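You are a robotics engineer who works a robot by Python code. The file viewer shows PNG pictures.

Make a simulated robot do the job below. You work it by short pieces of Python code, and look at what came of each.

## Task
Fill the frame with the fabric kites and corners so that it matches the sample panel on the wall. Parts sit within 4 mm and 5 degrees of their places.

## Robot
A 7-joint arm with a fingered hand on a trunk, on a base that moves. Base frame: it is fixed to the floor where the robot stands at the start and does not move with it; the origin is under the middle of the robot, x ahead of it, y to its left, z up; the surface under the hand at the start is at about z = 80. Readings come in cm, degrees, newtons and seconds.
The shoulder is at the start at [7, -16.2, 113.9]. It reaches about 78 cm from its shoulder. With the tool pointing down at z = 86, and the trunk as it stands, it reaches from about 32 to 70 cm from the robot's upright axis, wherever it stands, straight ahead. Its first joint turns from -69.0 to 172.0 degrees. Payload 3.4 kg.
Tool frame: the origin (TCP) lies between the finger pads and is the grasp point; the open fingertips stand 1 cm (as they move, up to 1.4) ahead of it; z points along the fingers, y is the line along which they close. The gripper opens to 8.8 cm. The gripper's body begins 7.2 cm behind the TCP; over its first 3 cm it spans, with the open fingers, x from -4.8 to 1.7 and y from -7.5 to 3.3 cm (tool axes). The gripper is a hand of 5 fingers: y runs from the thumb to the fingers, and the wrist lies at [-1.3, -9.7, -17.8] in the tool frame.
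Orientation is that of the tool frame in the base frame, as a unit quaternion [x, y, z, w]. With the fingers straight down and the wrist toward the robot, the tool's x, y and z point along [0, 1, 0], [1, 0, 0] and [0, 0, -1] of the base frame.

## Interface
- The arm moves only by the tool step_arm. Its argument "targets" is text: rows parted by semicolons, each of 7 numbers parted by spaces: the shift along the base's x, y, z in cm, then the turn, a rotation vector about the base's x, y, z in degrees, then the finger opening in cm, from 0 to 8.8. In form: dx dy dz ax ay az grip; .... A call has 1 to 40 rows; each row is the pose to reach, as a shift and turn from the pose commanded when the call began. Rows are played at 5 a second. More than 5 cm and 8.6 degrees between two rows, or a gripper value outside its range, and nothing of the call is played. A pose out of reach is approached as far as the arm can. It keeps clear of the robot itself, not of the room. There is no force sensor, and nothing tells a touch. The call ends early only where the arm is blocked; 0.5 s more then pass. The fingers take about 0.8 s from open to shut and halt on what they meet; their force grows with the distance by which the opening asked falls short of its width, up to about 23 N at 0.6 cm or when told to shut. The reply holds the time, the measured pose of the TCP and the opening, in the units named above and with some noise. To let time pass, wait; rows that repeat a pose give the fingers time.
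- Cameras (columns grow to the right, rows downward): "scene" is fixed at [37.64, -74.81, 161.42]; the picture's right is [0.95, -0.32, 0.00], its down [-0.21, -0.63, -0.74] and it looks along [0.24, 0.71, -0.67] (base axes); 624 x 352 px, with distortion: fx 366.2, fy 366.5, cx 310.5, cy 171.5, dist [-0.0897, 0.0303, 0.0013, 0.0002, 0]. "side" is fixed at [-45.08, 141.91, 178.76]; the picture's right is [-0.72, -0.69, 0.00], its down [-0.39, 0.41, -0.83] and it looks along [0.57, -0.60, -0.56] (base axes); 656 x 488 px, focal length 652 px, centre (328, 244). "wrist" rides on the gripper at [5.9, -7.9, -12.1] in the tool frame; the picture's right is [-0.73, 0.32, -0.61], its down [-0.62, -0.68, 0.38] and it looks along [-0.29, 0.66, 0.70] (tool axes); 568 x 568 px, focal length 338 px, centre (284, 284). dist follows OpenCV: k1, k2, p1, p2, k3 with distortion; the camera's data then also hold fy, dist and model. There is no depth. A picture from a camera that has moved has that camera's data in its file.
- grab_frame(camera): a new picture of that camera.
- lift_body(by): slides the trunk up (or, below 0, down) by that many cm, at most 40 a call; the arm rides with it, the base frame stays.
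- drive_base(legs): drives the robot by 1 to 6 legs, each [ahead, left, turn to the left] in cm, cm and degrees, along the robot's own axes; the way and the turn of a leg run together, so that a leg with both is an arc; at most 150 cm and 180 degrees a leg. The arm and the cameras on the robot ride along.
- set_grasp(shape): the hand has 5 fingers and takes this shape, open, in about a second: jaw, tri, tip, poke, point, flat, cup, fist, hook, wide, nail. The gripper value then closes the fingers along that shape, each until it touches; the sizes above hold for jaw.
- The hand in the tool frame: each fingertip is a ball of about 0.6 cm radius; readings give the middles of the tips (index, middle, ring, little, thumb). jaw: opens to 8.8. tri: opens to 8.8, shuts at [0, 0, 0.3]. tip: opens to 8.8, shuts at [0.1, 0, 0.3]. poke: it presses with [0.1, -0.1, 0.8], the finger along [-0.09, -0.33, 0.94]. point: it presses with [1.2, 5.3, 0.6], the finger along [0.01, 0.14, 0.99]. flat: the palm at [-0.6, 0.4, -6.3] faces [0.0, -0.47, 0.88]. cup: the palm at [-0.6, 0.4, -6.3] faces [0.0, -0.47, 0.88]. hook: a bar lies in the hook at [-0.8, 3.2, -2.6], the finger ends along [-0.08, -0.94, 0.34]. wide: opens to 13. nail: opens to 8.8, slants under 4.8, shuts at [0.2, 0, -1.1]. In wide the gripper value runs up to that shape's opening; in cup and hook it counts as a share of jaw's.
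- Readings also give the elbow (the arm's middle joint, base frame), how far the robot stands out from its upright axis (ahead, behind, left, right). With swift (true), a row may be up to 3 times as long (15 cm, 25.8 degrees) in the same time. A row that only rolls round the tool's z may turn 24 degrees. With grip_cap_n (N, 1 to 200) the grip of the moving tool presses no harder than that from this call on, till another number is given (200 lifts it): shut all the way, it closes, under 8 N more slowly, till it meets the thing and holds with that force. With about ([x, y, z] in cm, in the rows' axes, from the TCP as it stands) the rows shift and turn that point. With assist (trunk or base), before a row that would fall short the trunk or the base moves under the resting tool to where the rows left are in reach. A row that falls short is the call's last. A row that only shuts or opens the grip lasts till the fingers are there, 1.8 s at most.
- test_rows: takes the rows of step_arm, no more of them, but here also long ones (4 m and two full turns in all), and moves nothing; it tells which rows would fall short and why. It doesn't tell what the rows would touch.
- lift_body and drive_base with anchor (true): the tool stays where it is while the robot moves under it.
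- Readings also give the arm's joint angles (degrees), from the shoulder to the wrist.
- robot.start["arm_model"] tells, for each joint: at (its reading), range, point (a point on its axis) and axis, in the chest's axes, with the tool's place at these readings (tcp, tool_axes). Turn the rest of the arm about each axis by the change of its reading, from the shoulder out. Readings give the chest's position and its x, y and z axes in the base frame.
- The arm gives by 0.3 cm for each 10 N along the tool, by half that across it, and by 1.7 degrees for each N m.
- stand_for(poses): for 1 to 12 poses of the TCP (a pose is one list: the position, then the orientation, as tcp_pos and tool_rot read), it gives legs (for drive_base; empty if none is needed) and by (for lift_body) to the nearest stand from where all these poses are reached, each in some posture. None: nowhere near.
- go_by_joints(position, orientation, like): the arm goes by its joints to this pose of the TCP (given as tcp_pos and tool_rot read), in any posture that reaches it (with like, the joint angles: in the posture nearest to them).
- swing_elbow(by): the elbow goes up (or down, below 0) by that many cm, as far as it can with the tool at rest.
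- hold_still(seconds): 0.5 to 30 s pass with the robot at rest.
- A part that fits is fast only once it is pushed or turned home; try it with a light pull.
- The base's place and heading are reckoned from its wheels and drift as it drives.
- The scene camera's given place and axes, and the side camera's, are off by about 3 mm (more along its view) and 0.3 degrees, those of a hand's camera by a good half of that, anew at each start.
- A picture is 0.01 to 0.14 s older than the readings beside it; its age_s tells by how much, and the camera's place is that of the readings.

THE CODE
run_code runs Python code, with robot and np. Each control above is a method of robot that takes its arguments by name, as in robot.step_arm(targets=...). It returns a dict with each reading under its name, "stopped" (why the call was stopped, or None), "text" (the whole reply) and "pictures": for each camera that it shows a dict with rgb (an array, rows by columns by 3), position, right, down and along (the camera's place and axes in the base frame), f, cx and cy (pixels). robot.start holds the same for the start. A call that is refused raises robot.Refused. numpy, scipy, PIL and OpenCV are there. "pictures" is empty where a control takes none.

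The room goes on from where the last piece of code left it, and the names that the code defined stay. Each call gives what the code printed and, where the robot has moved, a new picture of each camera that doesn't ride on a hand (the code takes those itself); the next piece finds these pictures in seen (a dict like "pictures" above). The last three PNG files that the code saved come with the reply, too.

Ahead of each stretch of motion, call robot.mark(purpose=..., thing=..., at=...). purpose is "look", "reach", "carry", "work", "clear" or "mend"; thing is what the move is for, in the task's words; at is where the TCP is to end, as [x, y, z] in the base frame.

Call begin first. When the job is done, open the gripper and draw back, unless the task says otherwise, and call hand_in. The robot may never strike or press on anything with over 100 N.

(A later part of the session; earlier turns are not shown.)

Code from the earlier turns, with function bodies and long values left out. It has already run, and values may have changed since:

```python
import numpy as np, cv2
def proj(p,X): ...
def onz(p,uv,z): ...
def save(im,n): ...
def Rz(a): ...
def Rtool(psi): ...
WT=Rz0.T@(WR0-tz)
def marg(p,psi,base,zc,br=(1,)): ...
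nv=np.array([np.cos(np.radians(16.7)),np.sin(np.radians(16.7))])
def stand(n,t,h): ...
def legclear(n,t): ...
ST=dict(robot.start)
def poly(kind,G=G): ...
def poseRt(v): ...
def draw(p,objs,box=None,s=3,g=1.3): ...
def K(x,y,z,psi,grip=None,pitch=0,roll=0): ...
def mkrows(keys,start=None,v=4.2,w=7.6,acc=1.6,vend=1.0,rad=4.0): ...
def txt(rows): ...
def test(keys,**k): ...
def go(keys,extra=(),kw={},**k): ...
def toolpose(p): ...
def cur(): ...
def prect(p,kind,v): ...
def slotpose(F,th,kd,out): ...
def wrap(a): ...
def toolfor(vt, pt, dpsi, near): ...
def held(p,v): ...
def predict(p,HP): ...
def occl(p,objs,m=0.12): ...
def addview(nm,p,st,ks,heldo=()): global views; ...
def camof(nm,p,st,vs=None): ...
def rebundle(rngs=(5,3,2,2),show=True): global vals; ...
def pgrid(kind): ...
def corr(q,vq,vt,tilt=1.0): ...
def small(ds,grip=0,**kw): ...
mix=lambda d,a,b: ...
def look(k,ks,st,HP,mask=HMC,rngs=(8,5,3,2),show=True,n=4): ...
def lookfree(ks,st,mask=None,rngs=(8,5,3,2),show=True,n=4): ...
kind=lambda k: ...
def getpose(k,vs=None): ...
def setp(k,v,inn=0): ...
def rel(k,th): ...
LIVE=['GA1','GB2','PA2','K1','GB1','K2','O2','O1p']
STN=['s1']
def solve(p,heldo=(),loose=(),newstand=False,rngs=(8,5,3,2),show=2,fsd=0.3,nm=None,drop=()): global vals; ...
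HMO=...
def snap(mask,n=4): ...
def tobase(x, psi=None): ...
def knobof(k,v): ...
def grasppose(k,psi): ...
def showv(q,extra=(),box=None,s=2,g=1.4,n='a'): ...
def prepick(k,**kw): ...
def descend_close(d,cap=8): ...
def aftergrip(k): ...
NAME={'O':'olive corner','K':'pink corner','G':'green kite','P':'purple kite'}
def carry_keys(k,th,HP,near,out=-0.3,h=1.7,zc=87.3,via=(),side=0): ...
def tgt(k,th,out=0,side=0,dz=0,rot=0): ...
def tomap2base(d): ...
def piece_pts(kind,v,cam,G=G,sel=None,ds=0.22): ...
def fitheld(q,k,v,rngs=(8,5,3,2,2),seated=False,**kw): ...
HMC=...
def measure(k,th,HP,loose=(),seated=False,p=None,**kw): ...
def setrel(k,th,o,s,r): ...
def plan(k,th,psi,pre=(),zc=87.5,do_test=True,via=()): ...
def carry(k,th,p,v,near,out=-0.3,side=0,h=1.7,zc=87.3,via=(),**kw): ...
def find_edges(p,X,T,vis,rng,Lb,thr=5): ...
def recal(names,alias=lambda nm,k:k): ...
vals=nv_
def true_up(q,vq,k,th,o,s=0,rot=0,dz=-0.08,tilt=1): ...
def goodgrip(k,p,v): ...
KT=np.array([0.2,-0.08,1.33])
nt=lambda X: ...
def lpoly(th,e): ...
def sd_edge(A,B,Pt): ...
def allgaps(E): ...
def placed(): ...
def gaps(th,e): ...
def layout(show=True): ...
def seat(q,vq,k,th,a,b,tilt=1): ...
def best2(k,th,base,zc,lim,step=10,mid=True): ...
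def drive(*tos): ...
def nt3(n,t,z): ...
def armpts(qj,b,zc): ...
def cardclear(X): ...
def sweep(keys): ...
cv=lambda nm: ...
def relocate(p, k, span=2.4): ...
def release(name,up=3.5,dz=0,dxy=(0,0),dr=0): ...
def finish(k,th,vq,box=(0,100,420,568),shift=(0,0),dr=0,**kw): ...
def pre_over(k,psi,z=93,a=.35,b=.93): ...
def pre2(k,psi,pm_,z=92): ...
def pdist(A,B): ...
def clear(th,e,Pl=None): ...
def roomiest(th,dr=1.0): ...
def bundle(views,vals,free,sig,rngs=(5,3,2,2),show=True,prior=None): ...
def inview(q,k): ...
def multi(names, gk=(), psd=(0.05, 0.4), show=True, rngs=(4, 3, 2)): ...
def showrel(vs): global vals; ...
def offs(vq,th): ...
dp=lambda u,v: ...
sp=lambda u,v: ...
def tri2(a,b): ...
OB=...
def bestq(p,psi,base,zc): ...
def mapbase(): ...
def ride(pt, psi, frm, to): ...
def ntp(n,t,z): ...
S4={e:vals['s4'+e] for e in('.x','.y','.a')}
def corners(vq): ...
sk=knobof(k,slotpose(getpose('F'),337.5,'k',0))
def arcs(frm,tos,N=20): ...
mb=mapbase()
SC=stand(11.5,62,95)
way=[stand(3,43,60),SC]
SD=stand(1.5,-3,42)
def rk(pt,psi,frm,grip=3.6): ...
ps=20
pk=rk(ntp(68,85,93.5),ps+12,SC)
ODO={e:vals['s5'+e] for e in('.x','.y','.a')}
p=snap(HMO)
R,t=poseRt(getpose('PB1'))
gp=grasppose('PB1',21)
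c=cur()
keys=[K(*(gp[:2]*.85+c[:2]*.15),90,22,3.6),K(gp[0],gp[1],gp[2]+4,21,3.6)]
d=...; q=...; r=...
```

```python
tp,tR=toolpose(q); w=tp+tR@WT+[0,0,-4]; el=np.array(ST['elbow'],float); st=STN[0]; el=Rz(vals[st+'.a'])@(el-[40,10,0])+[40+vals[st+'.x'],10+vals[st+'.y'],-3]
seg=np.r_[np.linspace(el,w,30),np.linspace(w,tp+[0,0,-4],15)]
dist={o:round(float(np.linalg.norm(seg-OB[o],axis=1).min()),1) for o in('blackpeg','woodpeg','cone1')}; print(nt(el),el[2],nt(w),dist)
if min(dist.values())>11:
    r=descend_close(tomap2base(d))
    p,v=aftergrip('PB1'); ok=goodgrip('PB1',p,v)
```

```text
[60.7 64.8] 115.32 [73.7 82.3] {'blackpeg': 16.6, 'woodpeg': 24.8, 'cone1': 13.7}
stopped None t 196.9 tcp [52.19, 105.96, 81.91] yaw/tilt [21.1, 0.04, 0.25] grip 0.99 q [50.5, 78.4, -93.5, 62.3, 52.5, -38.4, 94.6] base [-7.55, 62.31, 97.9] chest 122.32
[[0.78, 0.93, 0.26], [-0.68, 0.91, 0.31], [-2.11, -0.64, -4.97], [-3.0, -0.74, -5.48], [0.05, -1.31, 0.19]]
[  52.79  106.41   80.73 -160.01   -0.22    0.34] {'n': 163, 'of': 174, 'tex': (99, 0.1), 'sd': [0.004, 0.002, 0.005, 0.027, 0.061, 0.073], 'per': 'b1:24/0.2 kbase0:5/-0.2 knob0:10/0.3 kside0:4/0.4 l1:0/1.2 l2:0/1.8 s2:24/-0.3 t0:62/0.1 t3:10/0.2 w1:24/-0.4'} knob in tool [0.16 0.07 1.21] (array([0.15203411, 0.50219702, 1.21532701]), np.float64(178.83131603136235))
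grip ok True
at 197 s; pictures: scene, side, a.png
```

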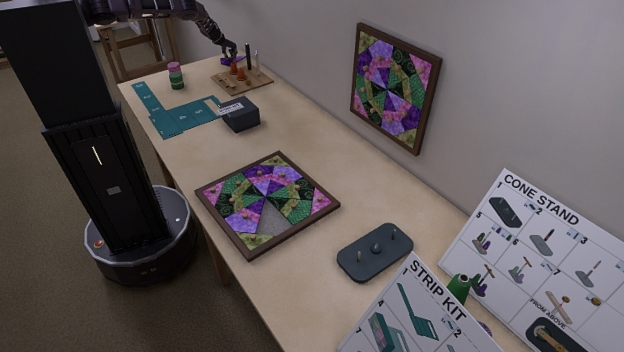

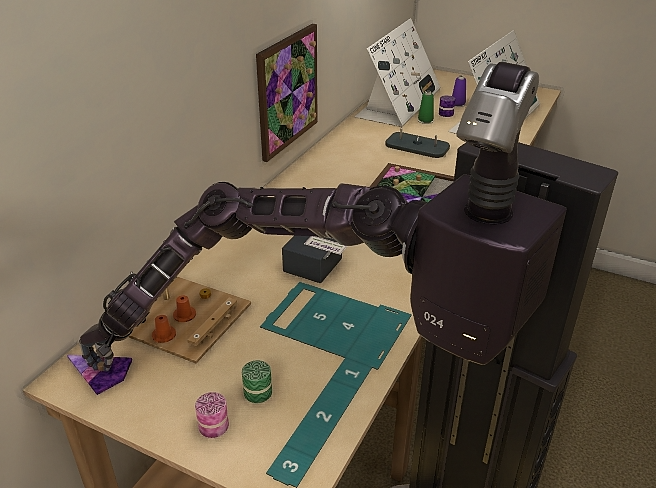

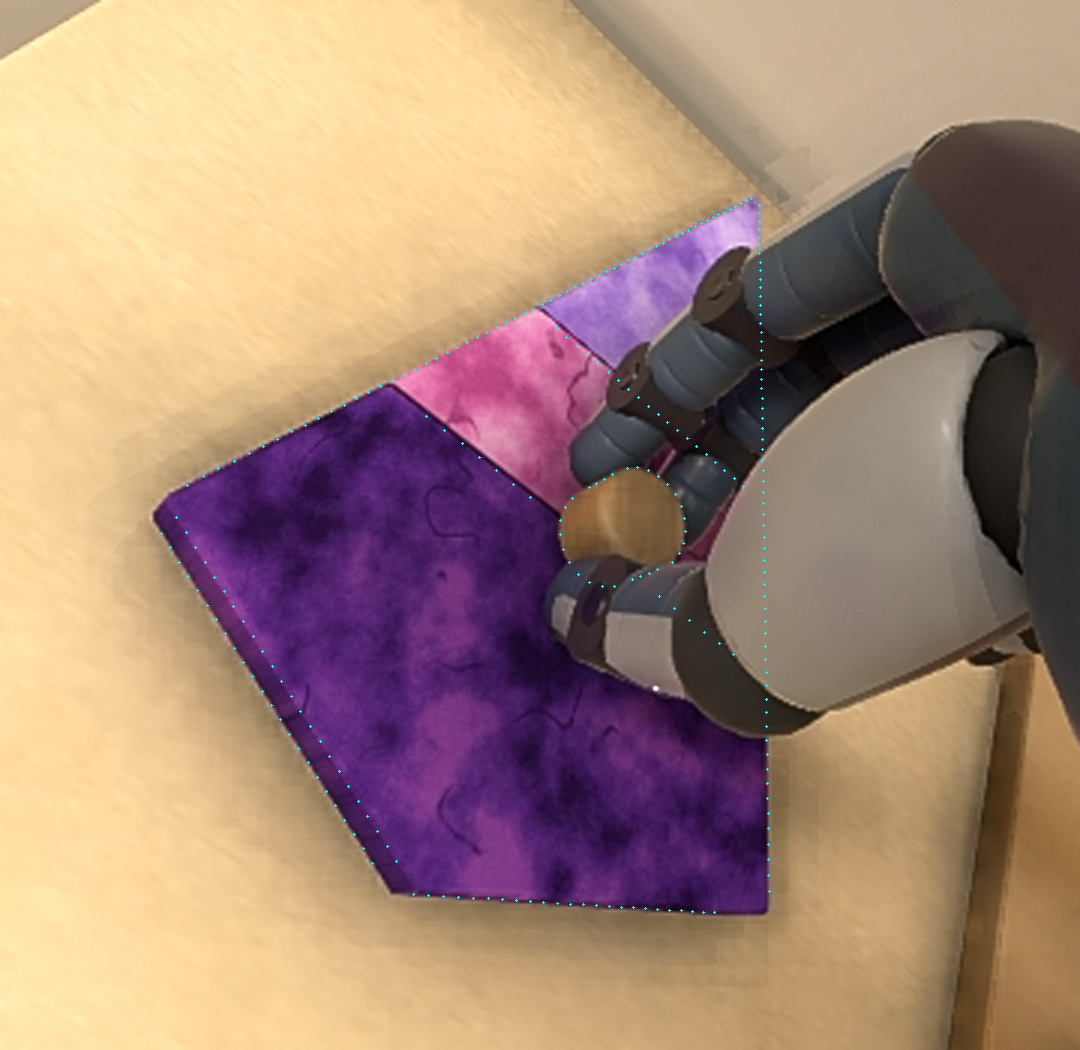

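```python
k='PB1'; LIVE.remove(k); HP=held(p,v)
S6={e:vals['s6'+e] for e in('.x','.y','.a')}
for e in ODO: vals['s6'+e]=ODO[e]
mb=mapbase(); way=[stand(1,42,75),SD]; A=arcs(mb,way)
print(nt(mb),mb[2],'leg clearance',min(legclear(*nt(b)) for b in A).round(1))
if min(legclear(*nt(b)) for b in A)<6:
    way=[stand(-1,42,52),SD]; A=arcs(mb,way); print('alt clearance',min(legclear(*nt(b)) for b in A).round(1))
tg=slotpose(getpose('F'),337.5,'k',0); tt=toolfor(tg,*HP,90); print(tt.round(1),bestq(tt[:3],tt[3],SD,122))
pre=ride([tt[0],tt[1]+2,93.3],tt[3],SD,mb); print(nt(pre),pre[3]); pb=tobase(pre); c=cur()
print('hand path',[nt(ride(pre,pre[3],mb,b)).tolist() for b in A[::4]])
keys=[K(c[0]-2.5*nv[0],c[1]-2.5*nv[1],92.5,c[3]+10),K(pb[0],pb[1],93.3,pb[3])]
rows=mkrows(keys); print(np.round(rows[:,[0,1,2,5]],1).tolist())
r=test(keys+[K(pb[0],pb[1],82.8,pb[3])])
```

```text
[11.2 62.1] 97.2083006914399 leg clearance 4.7
alt clearance 7.5
[49.1 -6.4 82.8 89. ] (np.float64(39.0), 38, [-16.0, 89.0, -30.0, 106.0, 124.0, -18.0, -69.0], 119)
[49.  89.8] 144.25071042780957
hand path [[49.0, 89.8], [51.9, 78.2], [52.8, 66.3], [51.8, 54.4], [48.8, 42.8], [45.3, 34.6], [46.1, 23.5], [46.6, 12.3], [46.7, 1.2], [46.3, -10.0]]
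[[-0.3, -0.1, 1.2, 1.2], [-0.9, -0.3, 4.0, 3.7], [-1.9, -0.6, 7.9, 7.9], [-3.7, -1.0, 10.2, 15.1], [-5.7, -1.3, 10.6, 22.6], [-7.6, -1.7, 10.7, 30.0], [-9.5, -2.0, 10.7, 37.4], [-11.5, -2.4, 10.8, 44.9], [-13.4, -2.7, 10.9, 52.3], [-15.4, -3.1, 10.9, 59.7], [-17.3, -3.4, 11.0, 67.1], [-19.2, -3.8, 11.0, 74.6], [-21.2, -4.1, 11.1, 82.0], [-23.1, -4.5, 11.1, 89.4], [-25.0, -4.8, 11.2, 96.8], [-27.0, -5.2, 11.2, 104.3], [-28.9, -5.5, 11.3, 111.7], [-30.6, -5.8, 11.3, 118.0], [-31.6, -6.0, 11.3, 122.0], [-32.1, -6.1, 11.4, 123.8]]
22 rows: every row is in reach
fingertips at the last pose, as now bent (base frame): [[19.0, 99.8, 82.6], [19.9, 101.0, 82.6], [21.9, 101.3, 87.9], [22.5, 102.0, 88.3], [21.3, 99.2, 82.7]]
at 197 s; pictures: scene, side
```

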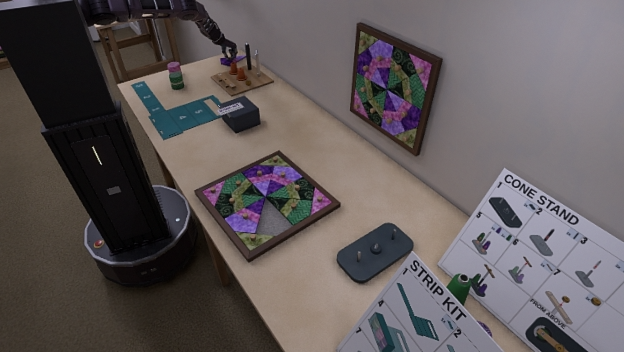

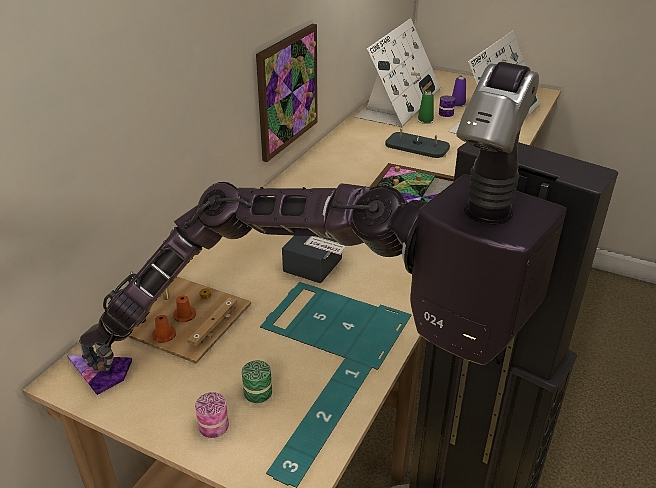

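```python
robot.mark(purpose='carry',thing=NAME['P'],at=[round(tt[0],1),round(tt[1],1),82.8])
r=go(keys)
p=snap(HMC,2); v,i=fitheld(p,'PB1',predict(p,HP),rngs=(12,8,5,3,2)); print(v.round(2),i['n'],i['of'],i['tex'],held(p,v))
if not r['stopped'] and r['tcp_pos'][2]>92.5 and 0.3<r['grip_width']<1.4 and v[2]>91: r=drive(*way)
p=snap(HMC); q=camof('vx',p,STN[0]); save(draw(q,[('k',getpose(n)) for n in('PA1p','GB2p','GA1p')],(0,0,568,568),2,1.2),'a')
```

```text
stopped None t 201.4 tcp [20.19, 100.04, 93.35] yaw/tilt [144.92, 0.0, -0.26] grip 0.87 q [47.3, 99.0, -76.7, 119.9, 108.0, -30.0, -43.4] base [-7.55, 62.31, 97.9] chest 122.19
[ 19.68 100.03  92.08 323.39  -2.21   2.48] 163 174 (98, 0.12) (array([0.09202672, 0.52030542, 1.26975011]), np.float64(178.36031953565066))
[[-24.16, -0.39, -45.21], [-20.57, -40.17, -10.0]]
stopped None t 206.6 tcp [48.97, -3.34, 93.41] yaw/tilt [89.66, -0.23, -0.11] grip 0.81 q [47.3, 99.0, -76.8, 119.8, 108.3, -29.9, -43.6] base [2.16, -1.89, 42.9] chest 122.15
at 207 s; pictures: scene, side, a.png
```

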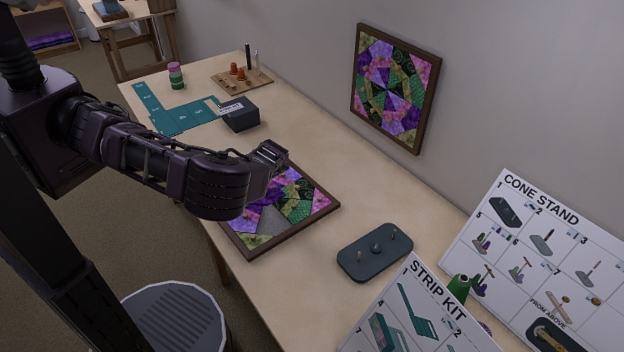

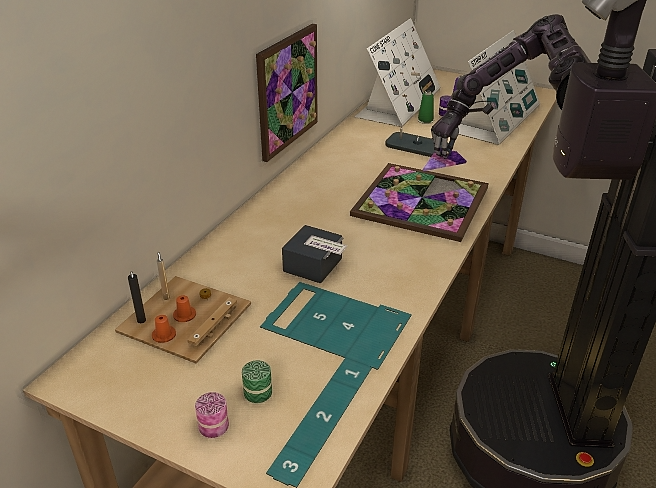

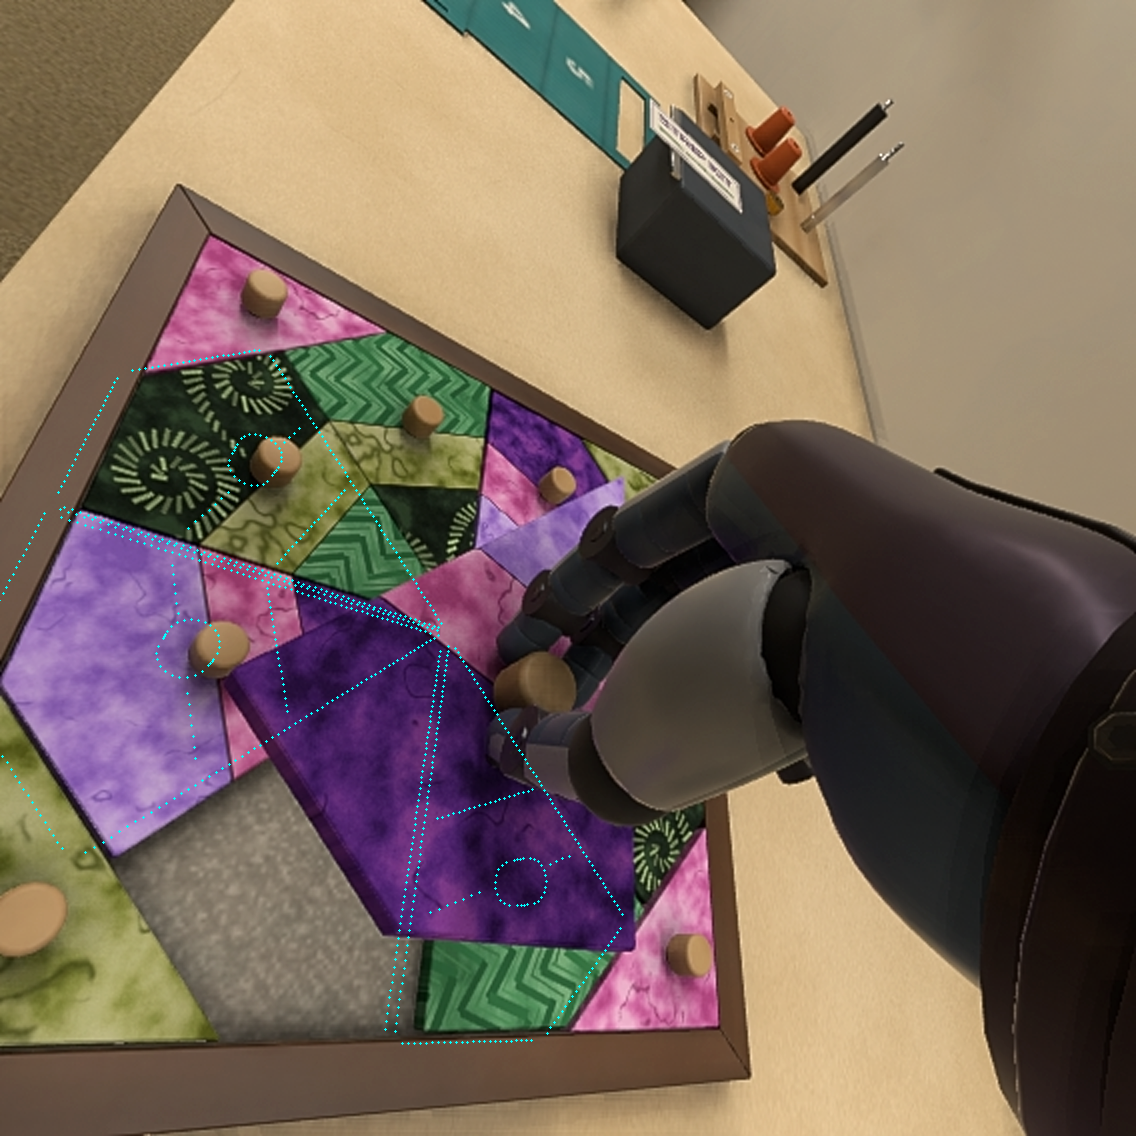

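```python
v,i=fitheld(p,'PB1',predict(p,HP),rngs=(12,8,5,3,2)); HP=held(p,v); print(v.round(2),i['n'],i['of'],i['tex'],HP)
relocate(p,'GB2p',span=1.8)
q,vq,HP=measure('PB1',337.5,HP,p=p,fsd=.02,newstand=True,rngs=(10,8,5,3,2))
T=layout()
```

```text
[ 48.87  -2.83  92.17 268.23  -1.29   1.75] 157 170 (99, 0.1) (array([0.11933358, 0.52135014, 1.25872618]), np.float64(178.31745280796395))
odometry [232.45  -0.3   -0.6 ]
v67 F  fo0:30/0.3 fo1:82/0.3 fo2:45/0.1 fo3:61/-0.2 fw0:24/-0.8 fw1:79/-0.2
O2p tex 6/0.20; K1p tex 25/0.21; K2p tex 35/0.08; GB1p ; GA2p tex 143/0.05; GB2p tex 139/0.05; GA1p tex 31/0.14; PA1p tex 105/0.08; PB2p tex 79/0.08; F.x=49.314(0.020) F.y=3.578(0.020) F.a=20.374(0.030) v67.0=-0.001(0.100) v67.1=0.000(0.100) v67.2=-0.172(0.018) v67.3=0.139(0.044) v67.4=0.029(0.039) v67.5=-0.003(0.100) s7.x=-0.753(0.110) s7.y=-0.627(0.104) s7.a=-1.340(0.109)
held [ 47.88  -3.76  92.04 266.91  -1.12   1.89] {'n': 156, 'of': 170, 'tex': (99, 0.1), 'sd': [0.003, 0.003, 0.005, 0.028, 0.063, 0.074], 'per': 'b1:24/0.2 kbase0:5/-0.2 knob0:10/0.3 kside0:4/0.4 l1:0/1.1 l2:1/1.8 s2:24/-0.3 t0:57/-0.1 t3:9/0.0 w1:22/-0.1'}
in hand [0.12 0.52 1.26] 178.32  OFF slot (out,side,above rim,rot): [-2.093 -1.158 10.49 ] -0.96 tilt [-1.12  1.89]
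{'O2p': [0.111, 0.011, 0.002], 'K1p': [0.276, 0.094, -0.018], 'K2p': [0.214, 0.034, 0.191], 'GB1p': [0.105, 0.241, 0.371], 'GA2p': [0.258, 0.124, 0.509], 'GB2p': [0.159, -0.044, 0.392], 'GA1p': [0.045, 0.149, 0.356], 'PA1p': [0.059, -0.115, 0.441], 'PB2p': [0.063, 0.082, -0.017]}
targets {337.5: [-0.049, 0.016, 0.338]}
157.5 [(112.5, 0.2), (112.5, 0.18), ('rim', 0.13), ('rim', 0.13), (202.5, 0.16), (202.5, 0.29), (135.0, 0.31), (135.0, 0.26)]
337.5 [(292.5, 0.22), (292.5, 0.2), ('rim', 0.25), ('rim', 0.28), (22.5, 0.2), (22.5, 0.2), (315.0, 0.22), (315.0, 0.26)]
at 207 s; pictures: a.png
```

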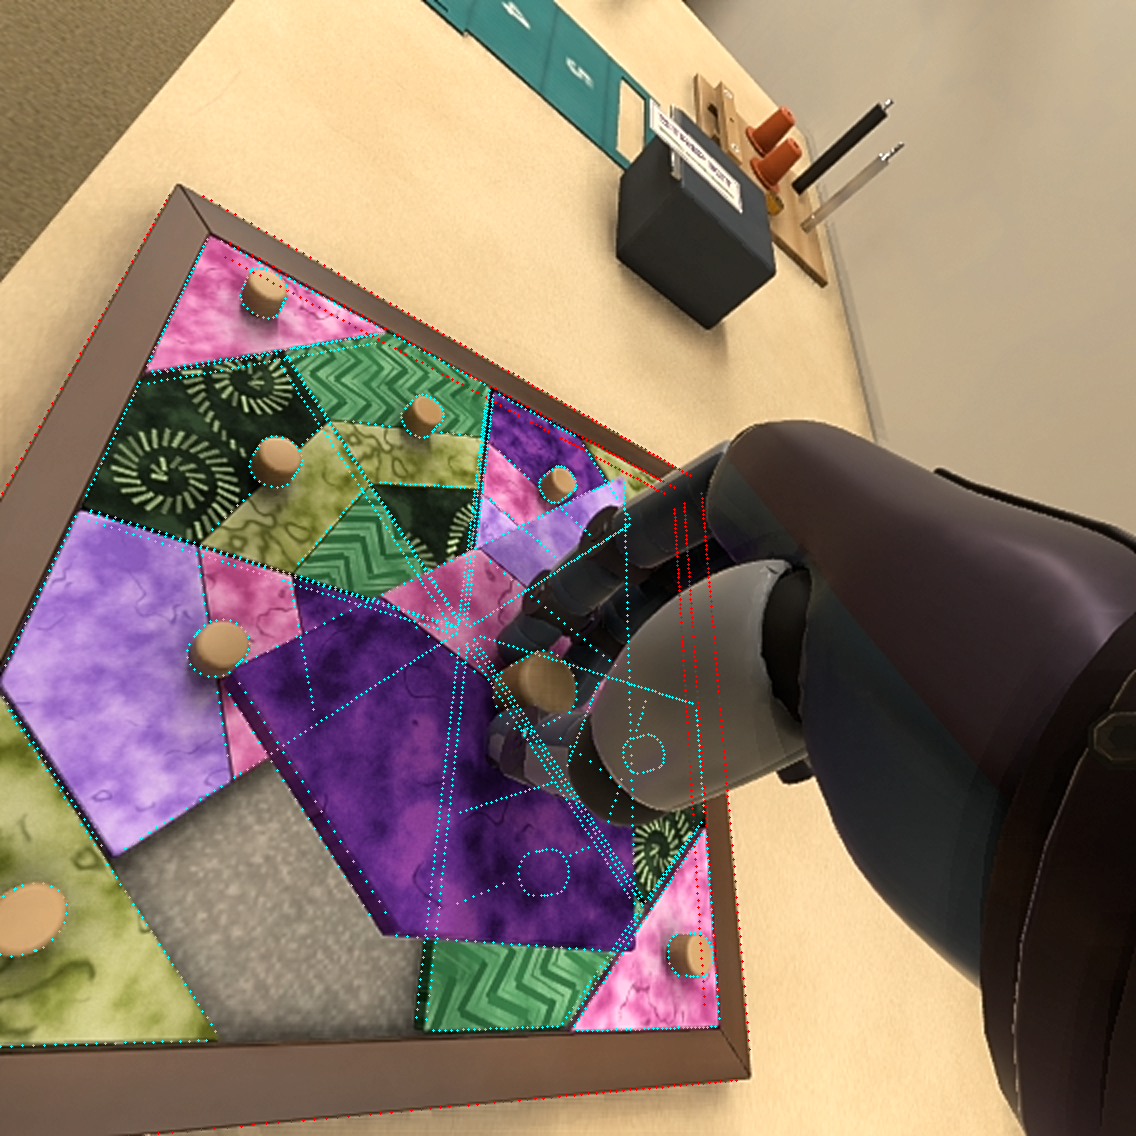

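```python
d=tomap2base(corr(q,vq,tgt('PB1',337.5,-.07,0.0,dz=1.05,rot=.2))); print(d.round(2))
ds=[mix(d,.25,.1),mix(d,.6,.33),mix(d,.88,.6),mix(d,1,.82),mix(d,1,.95),d]
r=robot.test_rows(targets=txt([np.r_[x,0] for x in ds])); print(r['text'][:60])
if 'every row is in reach' in r['text']:
    r=small(ds)
    q,vq,HP=measure('PB1',337.5,HP,fsd=.1)
    print(clear(337.5,offs(vq,337.5)),gaps(337.5,offs(vq,337.5)),corners(vq))
```

```text
[ 1.18 -2.06 -9.46  1.16  1.87  1.14]
every row is in reach
fingertips at the last pose, as now be
stopped None t 208.1 tcp [50.24, -5.37, 83.86] yaw/tilt [90.9, -1.04, 1.71] grip 0.81 q [43.5, 89.6, -88.2, 103.7, 131.9, -22.5, -75.9] base [2.15, -1.89, 42.9] chest 122.15
v68 F  fi3:54/1.0 fo0:7/1.1 fo1:87/0.5 fo2:44/0.2 fo3:78/-0.1 fw0:2/-0.0 fw1:79/-0.0 fw2:5/-0.9
O1p ; O2p tex 17/0.38; K1p tex 6/0.26; K2p tex 34/0.15; GA2p tex 141/0.07; GB2p tex 145/0.05; GA1p tex 65/0.05; PA1p tex 142/0.08; PB2p tex 130/0.06; F.x=49.298(0.072) F.y=3.566(0.071) F.a=20.319(0.083) v68.0=0.016(0.072) v68.1=0.013(0.071) v68.2=-0.034(0.012) v68.3=0.070(0.027) v68.4=0.088(0.027) v68.5=0.021(0.082)
held [ 48.91  -5.81  82.64 267.94  -0.2    0.11] {'n': 162, 'of': 173, 'tex': (99, 0.12), 'sd': [0.002, 0.003, 0.005, 0.028, 0.062, 0.073], 'per': 'b1:24/-0.3 kbase0:5/-0.2 knob0:10/0.4 kside0:4/0.4 l1:0/1.1 l2:1/1.8 s2:24/-0.3 t0:61/0.0 t3:9/0.3 w1:24/-0.3'}
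in hand [0.12 0.52 1.26] 178.32  OFF slot (out,side,above rim,rot): [-0.092 -0.033  1.092] 0.12 tilt [-0.2   0.11]
{'O1p': [0.257, 0.035, 0.57], 'O2p': [0.125, -0.012, -0.109], 'K1p': [0.249, 0.104, -0.067], 'K2p': [0.246, 0.027, 0.17], 'GA2p': [0.305, 0.126, 0.525], 'GB2p': [0.194, -0.06, 0.378], 'GA1p': [0.02, 0.168, 0.143], 'PA1p': [0.075, -0.146, 0.436], 'PB2p': [0.099, 0.112, -0.022]}
{315: 0.269, 112.5: 0.382, 67.5: 0.317, 202.5: 0.349, 247.5: 0.278, 22.5: 0.235, 292.5: 0.149, 157.5: 0.14, 'rim': 0.316} {292.5: [0.23, 0.15], 'rim': [0.32, 0.33], 22.5: [0.23, 0.24], 315.0: [0.27, 0.29]} [0.38 0.42 0.44 0.44]
at 208 s; pictures: scene, side, a.png
```

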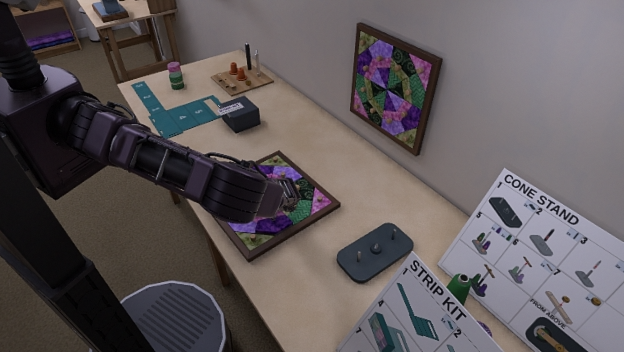

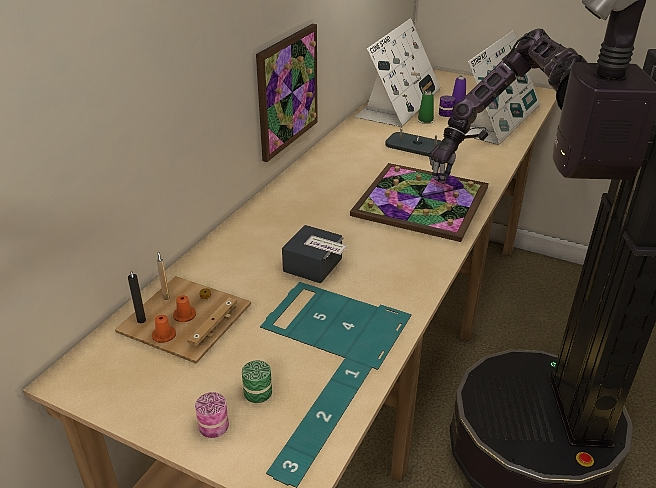

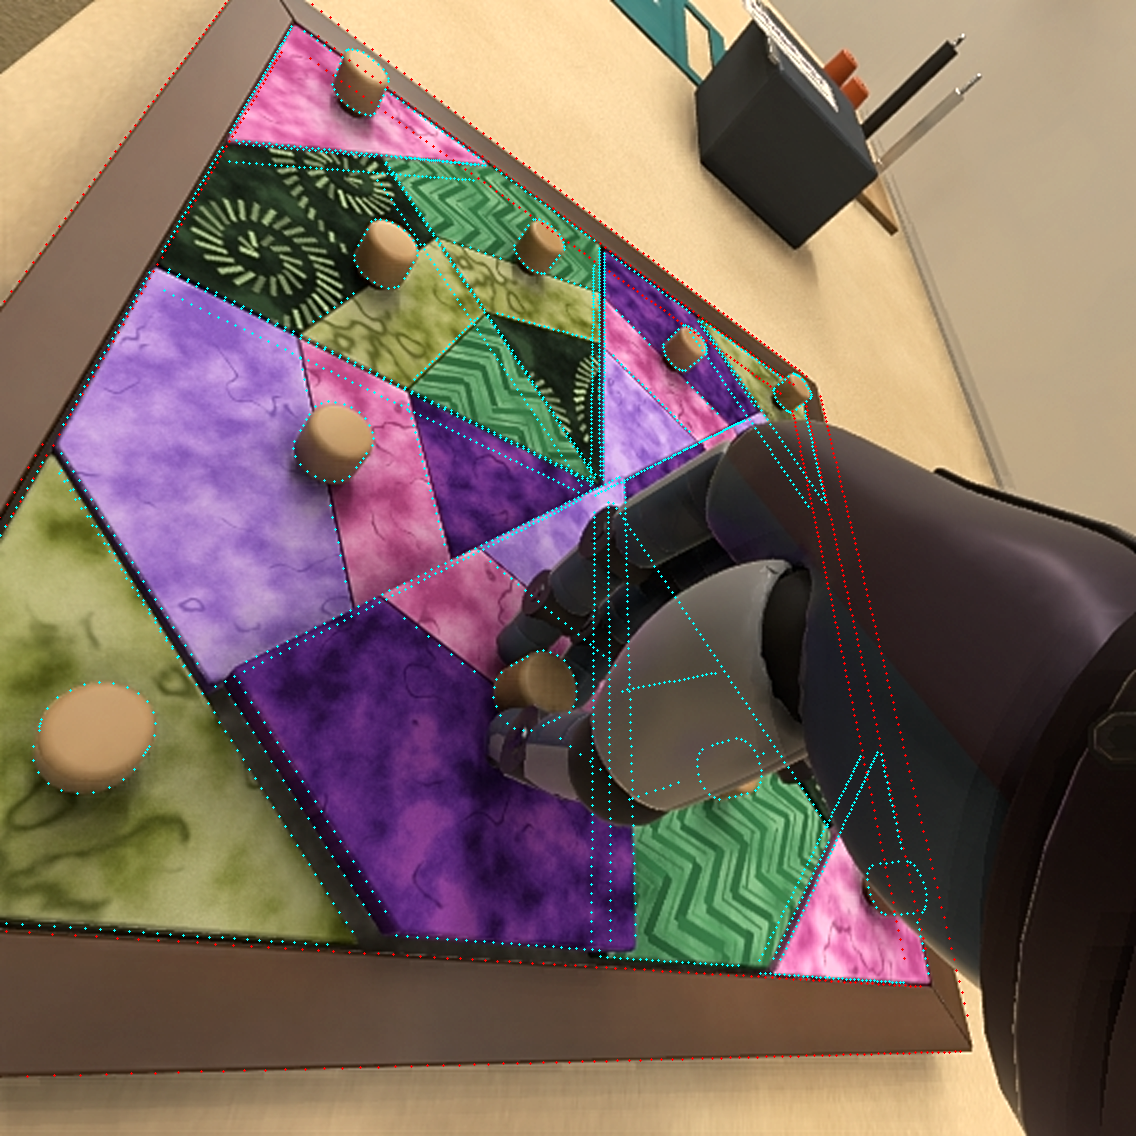

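```python
print(gaps(337.5,[-.04,0,.3]))
d=tomap2base(corr(q,vq,tgt('PB1',337.5,-.04,0.0,dz=0.35,rot=.3))); print(d.round(2))
r=small([mix(d,.8,.3),mix(d,1,.65),d])
q,vq,HP=measure('PB1',337.5,HP,fsd=.12,seated=True)
print(clear(337.5,offs(vq,337.5)),gaps(337.5,offs(vq,337.5)),corners(vq))
```

```text
{292.5: [0.25, 0.22], 'rim': [0.25, 0.28], 22.5: [0.25, 0.21], 315.0: [0.22, 0.26]}
[ 0.04 -0.06 -0.74  0.2   0.1   0.18]
stopped None t 209.1 tcp [50.16, -5.46, 83.28] yaw/tilt [90.89, -1.62, 1.59] grip 0.81 q [42.6, 88.6, -88.7, 102.2, 136.1, -21.7, -80.6] base [2.16, -1.89, 42.9] chest 122.15
v69 F  fi3:49/0.9 fo0:5/0.6 fo1:84/0.5 fo2:39/0.1 fo3:77/-0.0 fw0:2/-0.4 fw1:79/-0.0 fw2:14/-1.1
O1p ; O2p tex 17/0.31; K1p ; K2p tex 32/0.17; GA2p tex 138/0.07; GB2p tex 142/0.04; GA1p tex 66/0.03; PA1p tex 144/0.09; PB2p tex 132/0.07; F.x=49.291(0.079) F.y=3.564(0.077) F.a=20.312(0.087) v69.0=0.005(0.078) v69.1=0.001(0.077) v69.2=-0.197(0.012) v69.3=0.014(0.026) v69.4=-0.022(0.027) v69.5=0.001(0.086)
held [ 48.95  -5.84  81.85 267.93   0.27   0.07] {'n': 137, 'of': 148, 'tex': (99, 0.13), 'sd': [0.002, 0.003, 0.005, 0.028, 0.063, 0.072], 'per': 'kbase0:5/-0.2 knob0:10/0.4 kside0:4/-0.4 l1:0/1.1 l2:1/1.8 t0:61/-0.1 t3:9/0.3 w1:24/-0.1 w2:23/-0.4'}
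in hand [0.12 0.52 1.25] 178.34  OFF slot (out,side,above rim,rot): [-0.065  0.02   0.306] 0.12 tilt [0.27 0.07]
{'O1p': [0.255, 0.069, 0.6], 'O2p': [0.126, -0.017, -0.103], 'K1p': [0.226, 0.104, -0.093], 'K2p': [0.263, 0.017, 0.179], 'GA2p': [0.32, 0.122, 0.53], 'GB2p': [0.203, -0.07, 0.377], 'GA1p': [0.015, 0.176, 0.069], 'PA1p': [0.076, -0.155, 0.435], 'PB2p': [0.111, 0.118, -0.031]}
{315: 0.266, 112.5: 0.343, 67.5: 0.282, 202.5: 0.42, 247.5: 0.349, 22.5: 0.2, 292.5: 0.216, 157.5: 0.211, 'rim': 0.271} {292.5: [0.29, 0.22], 'rim': [0.27, 0.28], 22.5: [0.21, 0.2], 315.0: [0.27, 0.29]} [-0.33 -0.39 -0.4  -0.38]
at 209 s; pictures: scene, side, a.png
```

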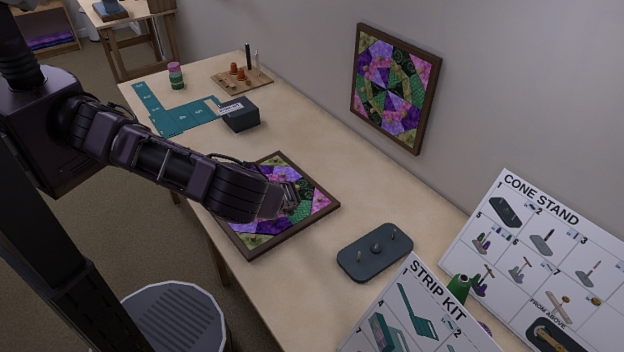

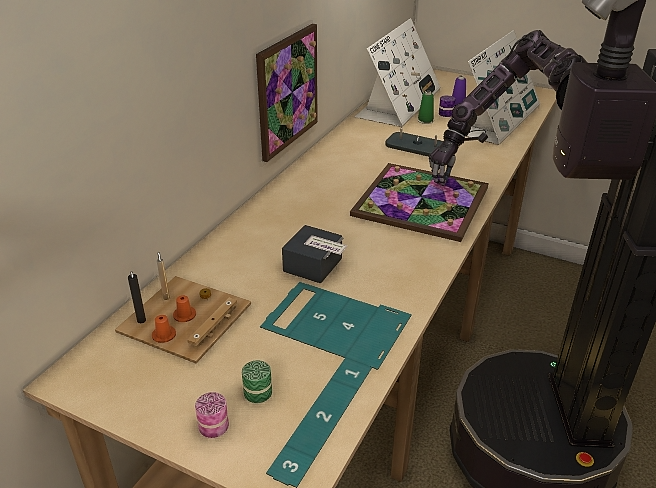

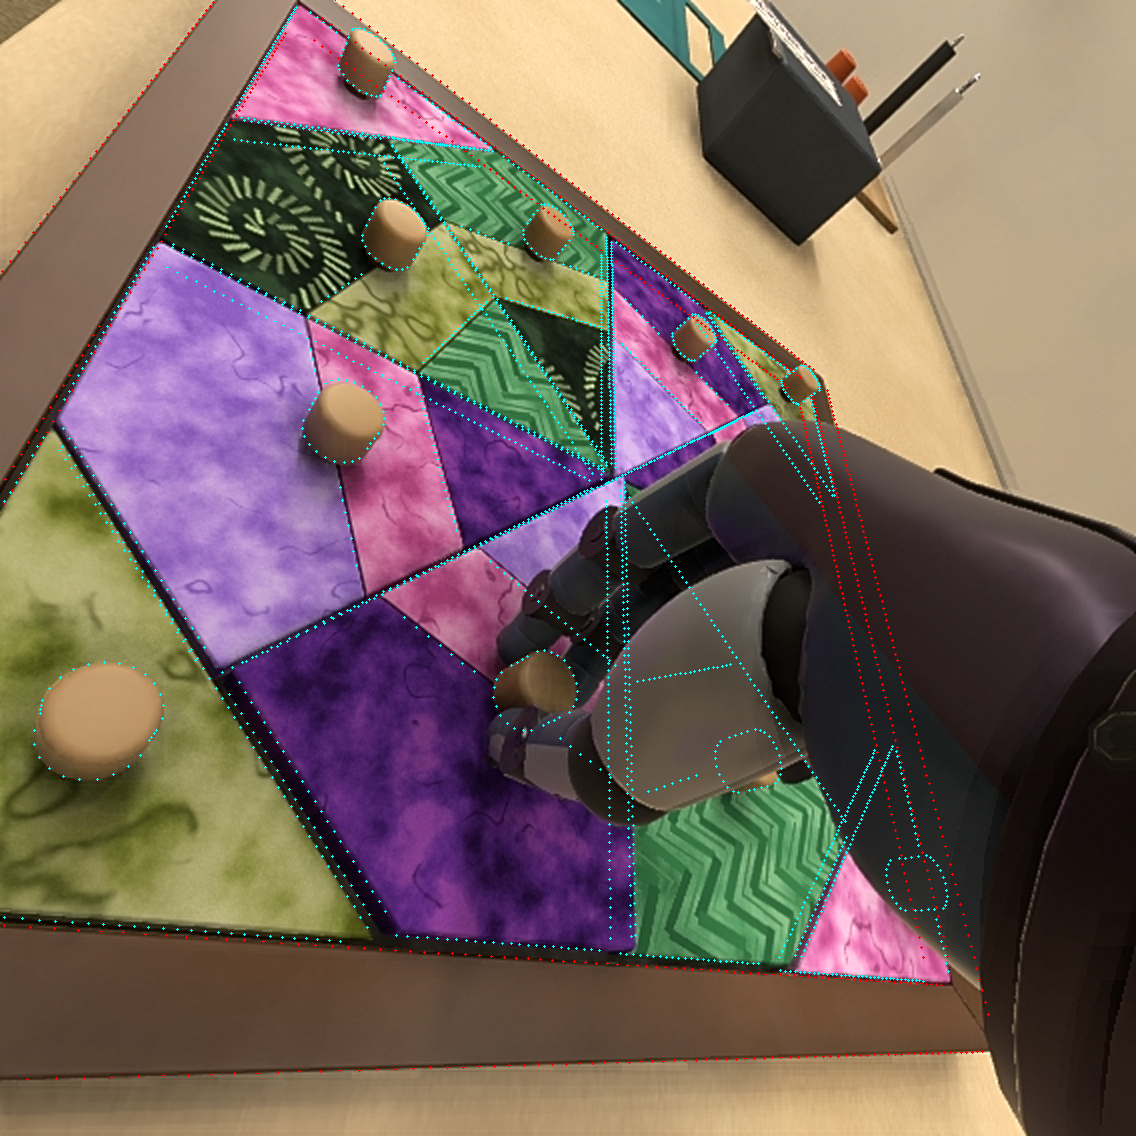

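```python
d=tomap2base(corr(q,vq,tgt('PB1',337.5,0.0,0.0,dz=-0.06,rot=.15))); print(d.round(2))
r=small([mix(d,1,.55),d])
q,vq,HP=measure('PB1',337.5,HP,fsd=.12,seated=True)
cn=corners(vq); e=offs(vq,337.5); print(cn,e)
if cn.max()<-.62 and np.hypot(*e[:2])<.2:
    q=finish('PB1',337.5,vq,box=(0,0,568,568))
```

```text
[-0.02 -0.06 -0.36 -0.27  0.07  0.03]
stopped None t 209.8 tcp [50.18, -5.42, 82.86] yaw/tilt [91.47, -1.05, 1.82] grip 0.81 q [42.5, 88.0, -88.7, 101.5, 135.6, -22.2, -80.6] base [2.16, -1.89, 42.9] chest 122.15
v70 F  fi3:26/2.0 fo0:6/0.6 fo1:82/0.5 fo2:38/0.1 fo3:74/-0.0 fw0:2/-0.4 fw1:78/-0.1 fw2:21/-1.1
O1p ; O2p tex 17/0.31; K1p ; K2p tex 34/0.14; GA2p tex 136/0.07; GB2p tex 142/0.05; GA1p tex 64/0.03; PA1p tex 144/0.09; PB2p tex 130/0.07; F.x=49.348(0.079) F.y=3.545(0.077) F.a=20.266(0.088) v70.0=-0.040(0.078) v70.1=0.013(0.077) v70.2=-0.111(0.012) v70.3=0.058(0.026) v70.4=0.020(0.027) v70.5=0.028(0.086)
held [ 49.01  -5.95  81.48 267.33   0.13  -0.03] {'n': 134, 'of': 148, 'tex': (98, 0.09), 'sd': [0.003, 0.003, 0.005, 0.028, 0.063, 0.072], 'per': 'kbase0:5/-0.2 knob0:10/0.3 kside0:4/-0.4 l1:0/1.1 l2:2/1.7 t0:61/-0.1 t3:9/-0.2 w1:20/0.3 w2:23/-0.2'}
in hand [0.08 0.51 1.26] 177.28  OFF slot (out,side,above rim,rot): [ 0.022  0.029 -0.069] -0.43 tilt [ 0.13 -0.03]
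{'O1p': [0.253, 0.094, 0.633], 'O2p': [0.125, -0.02, -0.09], 'K1p': [0.219, 0.104, -0.069], 'K2p': [0.273, 0.012, 0.202], 'GA2p': [0.327, 0.12, 0.521], 'GB2p': [0.206, -0.074, 0.381], 'GA1p': [0.014, 0.18, 0.043], 'PA1p': [0.075, -0.158, 0.44], 'PB2p': [0.12, 0.121, -0.042]}
[-0.72 -0.75 -0.76 -0.76] [ 0.02189113  0.02909247 -0.43227059]
stopped None t 211.9 tcp [50.16, -5.51, 86.25] yaw/tilt [91.47, -1.05, 1.82] grip 3.31 q [44.3, 92.4, -85.9, 106.5, 129.1, -25.1, -72.0] base [2.15, -1.89, 42.9] chest 122.15
v71 F  fi3:32/1.7 fo0:10/0.9 fo1:91/0.3 fo2:55/-0.0 fo3:78/0.0 fw0:6/-0.2 fw1:76/-0.2
O1p ; O2p tex 18/0.29; K1p tex 18/0.15; K2p tex 34/0.11; GA2p tex 143/0.06; GB2p tex 150/0.05; GA1p tex 55/0.03; PA1p tex 146/0.08; PB2p tex 123/0.05; PB1p tex 139/0.07; F.x=49.328(0.099) F.y=3.526(0.096) F.a=20.417(0.099) v71.0=0.002(0.095) v71.1=0.002(0.095) v71.2=-0.097(0.012) v71.3=0.087(0.026) v71.4=-0.054(0.028) v71.5=-0.008(0.097)
before [ 0.022  0.029 -0.432] {'O1p': [0.252, 0.107, 0.642], 'O2p': [0.116, -0.031, -0.106], 'K1p': [0.236, 0.095, -0.055], 'K2p': [0.268, 0.005, 0.201], 'GA2p': [0.319, 0.117, 0.513], 'GB2p': [0.2, -0.078, 0.349], 'GA1p': [0.012, 0.175, 0.017], 'PA1p': [0.071, -0.16, 0.418], 'PB2p': [0.115, 0.116, -0.048], 'PB1p': [0.015, -0.016, -0.492]}
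free fit [ 48.96  -5.96  81.47 -92.53   0.13  -0.08] [ 48.97  -5.96  81.46 -92.58   0.     0.  ]
at 212 s; pictures: scene, side, a.png
```

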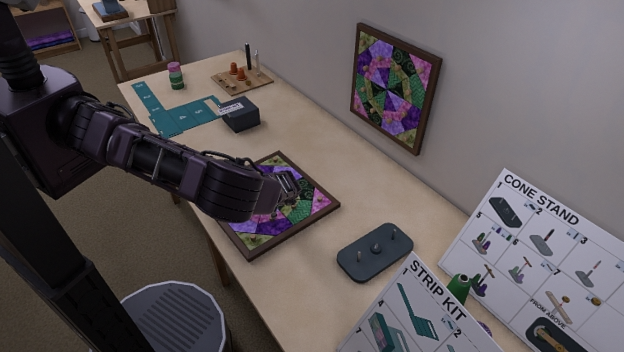

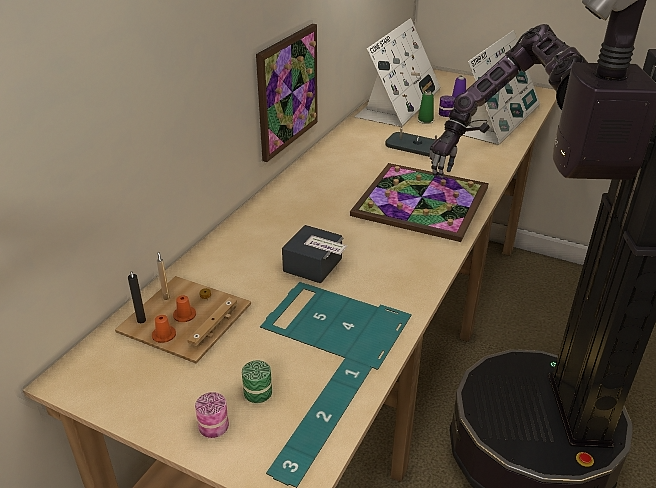

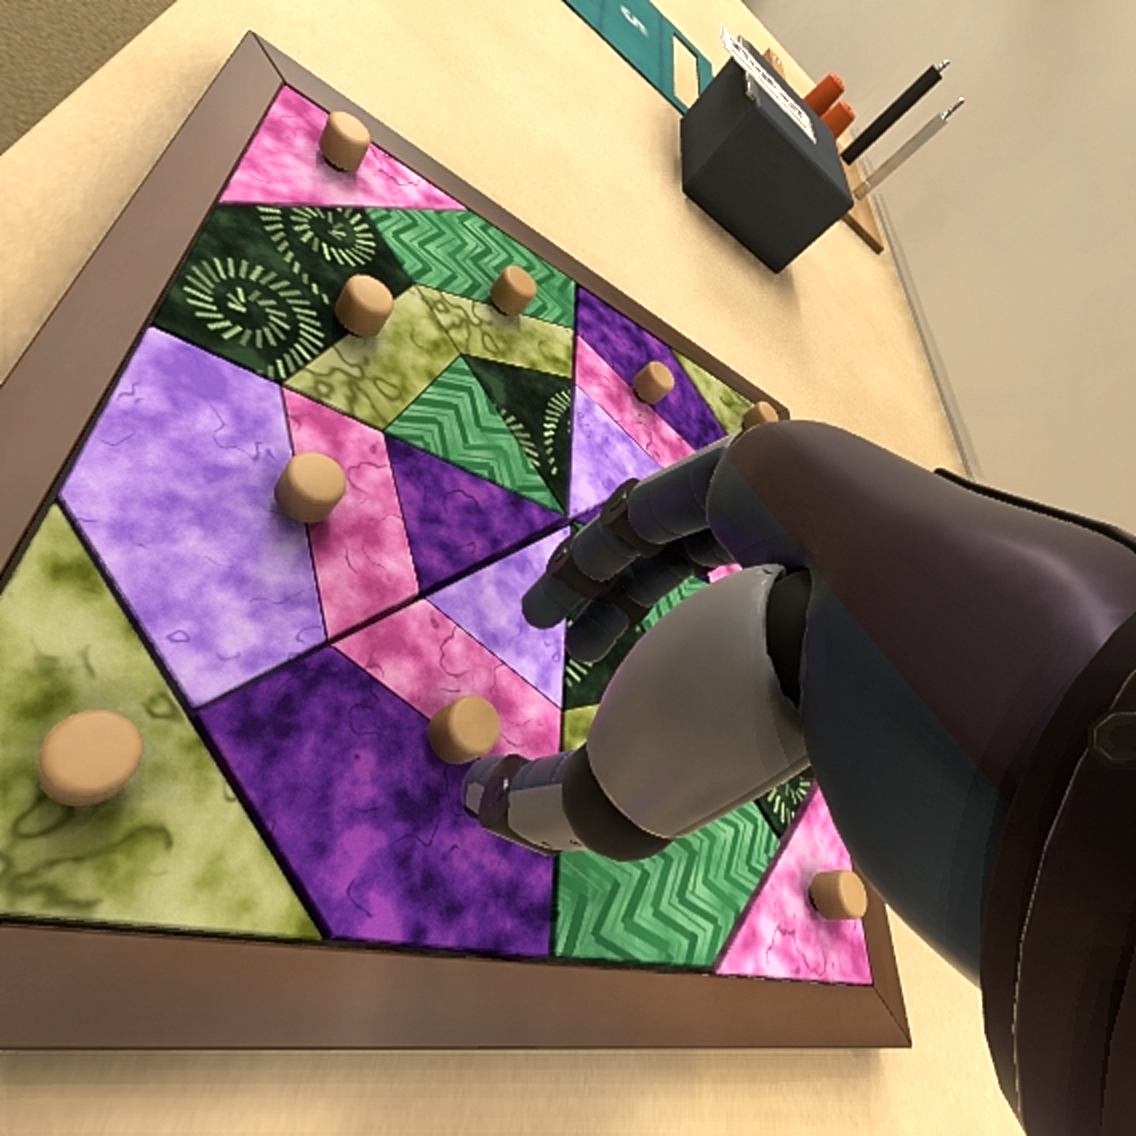

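```python
tp,tR=toolpose(q); Cl=tR.T@(q['position']-tp); Al={a:tR.T@q[a] for a in('right','down','along')}
def camat(pt,psi):
    R=Rtool(psi); c=dict(q); c['position']=np.array(pt)+R@Cl
    for a in Al: c[a]=R@Al[a]
    return c
F_=getpose('F'); gx,gy=np.meshgrid(np.linspace(-16.5,16.5,12),np.linspace(-16.5,16.5,12)); X=np.c_[gx.ravel(),gy.ravel(),np.zeros(144)]@Rz(F_[3]).T+F_[:3]
mk=cv2.dilate(HMO.astype(np.uint8),np.ones((25,25),np.uint8))>0; mb=mapbase(); c0=cur(); res=[]
for x in range(28,52,4):
    for y in range(-28,-4,4):
        for z in(96,100,104):
            for ps in range(10,100,10):
                U=proj(camat([x,y,z],ps),X); ins=(U>3).all(1)&(U<564).all(1); Ui=U[ins].astype(int); f_=(~mk[Ui[:,1],Ui[:,0]]).sum()/144
                if f_>.85: res.append((round(f_,2),x,y,z,ps,round(marg([x,y,z],ps,mb,122,(0,)))))
res=[r_ for r_ in res if r_[-1]>12]; res.sort(key=lambda r_:(-r_[0],-r_[4])); print(res[:20])
```

```text
[(np.float64(0.92), 44, -28, 104, 50, 13), (np.float64(0.91), 48, -28, 100, 60, 14), (np.float64(0.89), 48, -24, 104, 60, 15), (np.float64(0.88), 48, -24, 100, 60, 13), (np.float64(0.87), 48, -24, 104, 70, 14), (np.float64(0.85), 48, -20, 104, 70, 14)]
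at 212 s; pictures: none, as the robot has not moved
```

```python
res=[]
for x in(32,36,40,44):
    for y in(-18,-14,-10):
        for z in(98,102):
            for ps in range(30,100,10):
                U=proj(camat([x,y,z],ps),X); ins=(U>3).all(1)&(U<564).all(1); Ui=U[ins].astype(int); f_=(~mk[Ui[:,1],Ui[:,0]]).sum()/144
                res.append((round(float(f_),2),x,y,z,ps,round(marg([x,y,z],ps,mb,122,(0,)))))
res=[r_ for r_ in res if r_[-1]>8]; res.sort(key=lambda r_:-r_[0]); print(res[:12])
print(nt(np.array(ST['elbow'])),ST['elbow'])
pb=tobase([42,-16,99,60]); c=cur()
keys=[K(c[0]+.1*(pb[0]-c[0]),c[1]+.1*(pb[1]-c[1]),92,c[3]+.1*(pb[3]-c[3]),5.5),K(*pb,8.8)]
r=test(keys); print({k_:v_ for k_,v_ in r.items() if k_ not in('text','pictures')})
```

```text
[(0.74, 44, -14, 98, 60, 9), (0.65, 44, -10, 98, 70, 10), (0.6, 44, -10, 98, 80, 9), (0.6, 44, -10, 102, 90, 10), (0.28, 36, -18, 98, 90, 11)]
[ 29.6 -41.1] [40.18, -30.83, 121.12]
8 rows: every row is in reach
fingertips at the last pose, as now bent (base frame): [[43.9, -12.8, 98.7], [45.3, -13.6, 98.8], [45.0, -16.7, 103.7], [45.8, -17.3, 104.3], [42.3, -17.3, 98.8]]
{'stopped': None, 'every row is in reach': '', 'fingertips at the last pose, as now bent (base frame)': [[43.9, -12.8, 98.7], [45.3, -13.6, 98.8], [45.0, -16.7, 103.7], [45.8, -17.3, 104.3], [42.3, -17.3, 98.8]]}
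at 212 s; pictures: scene, side
```

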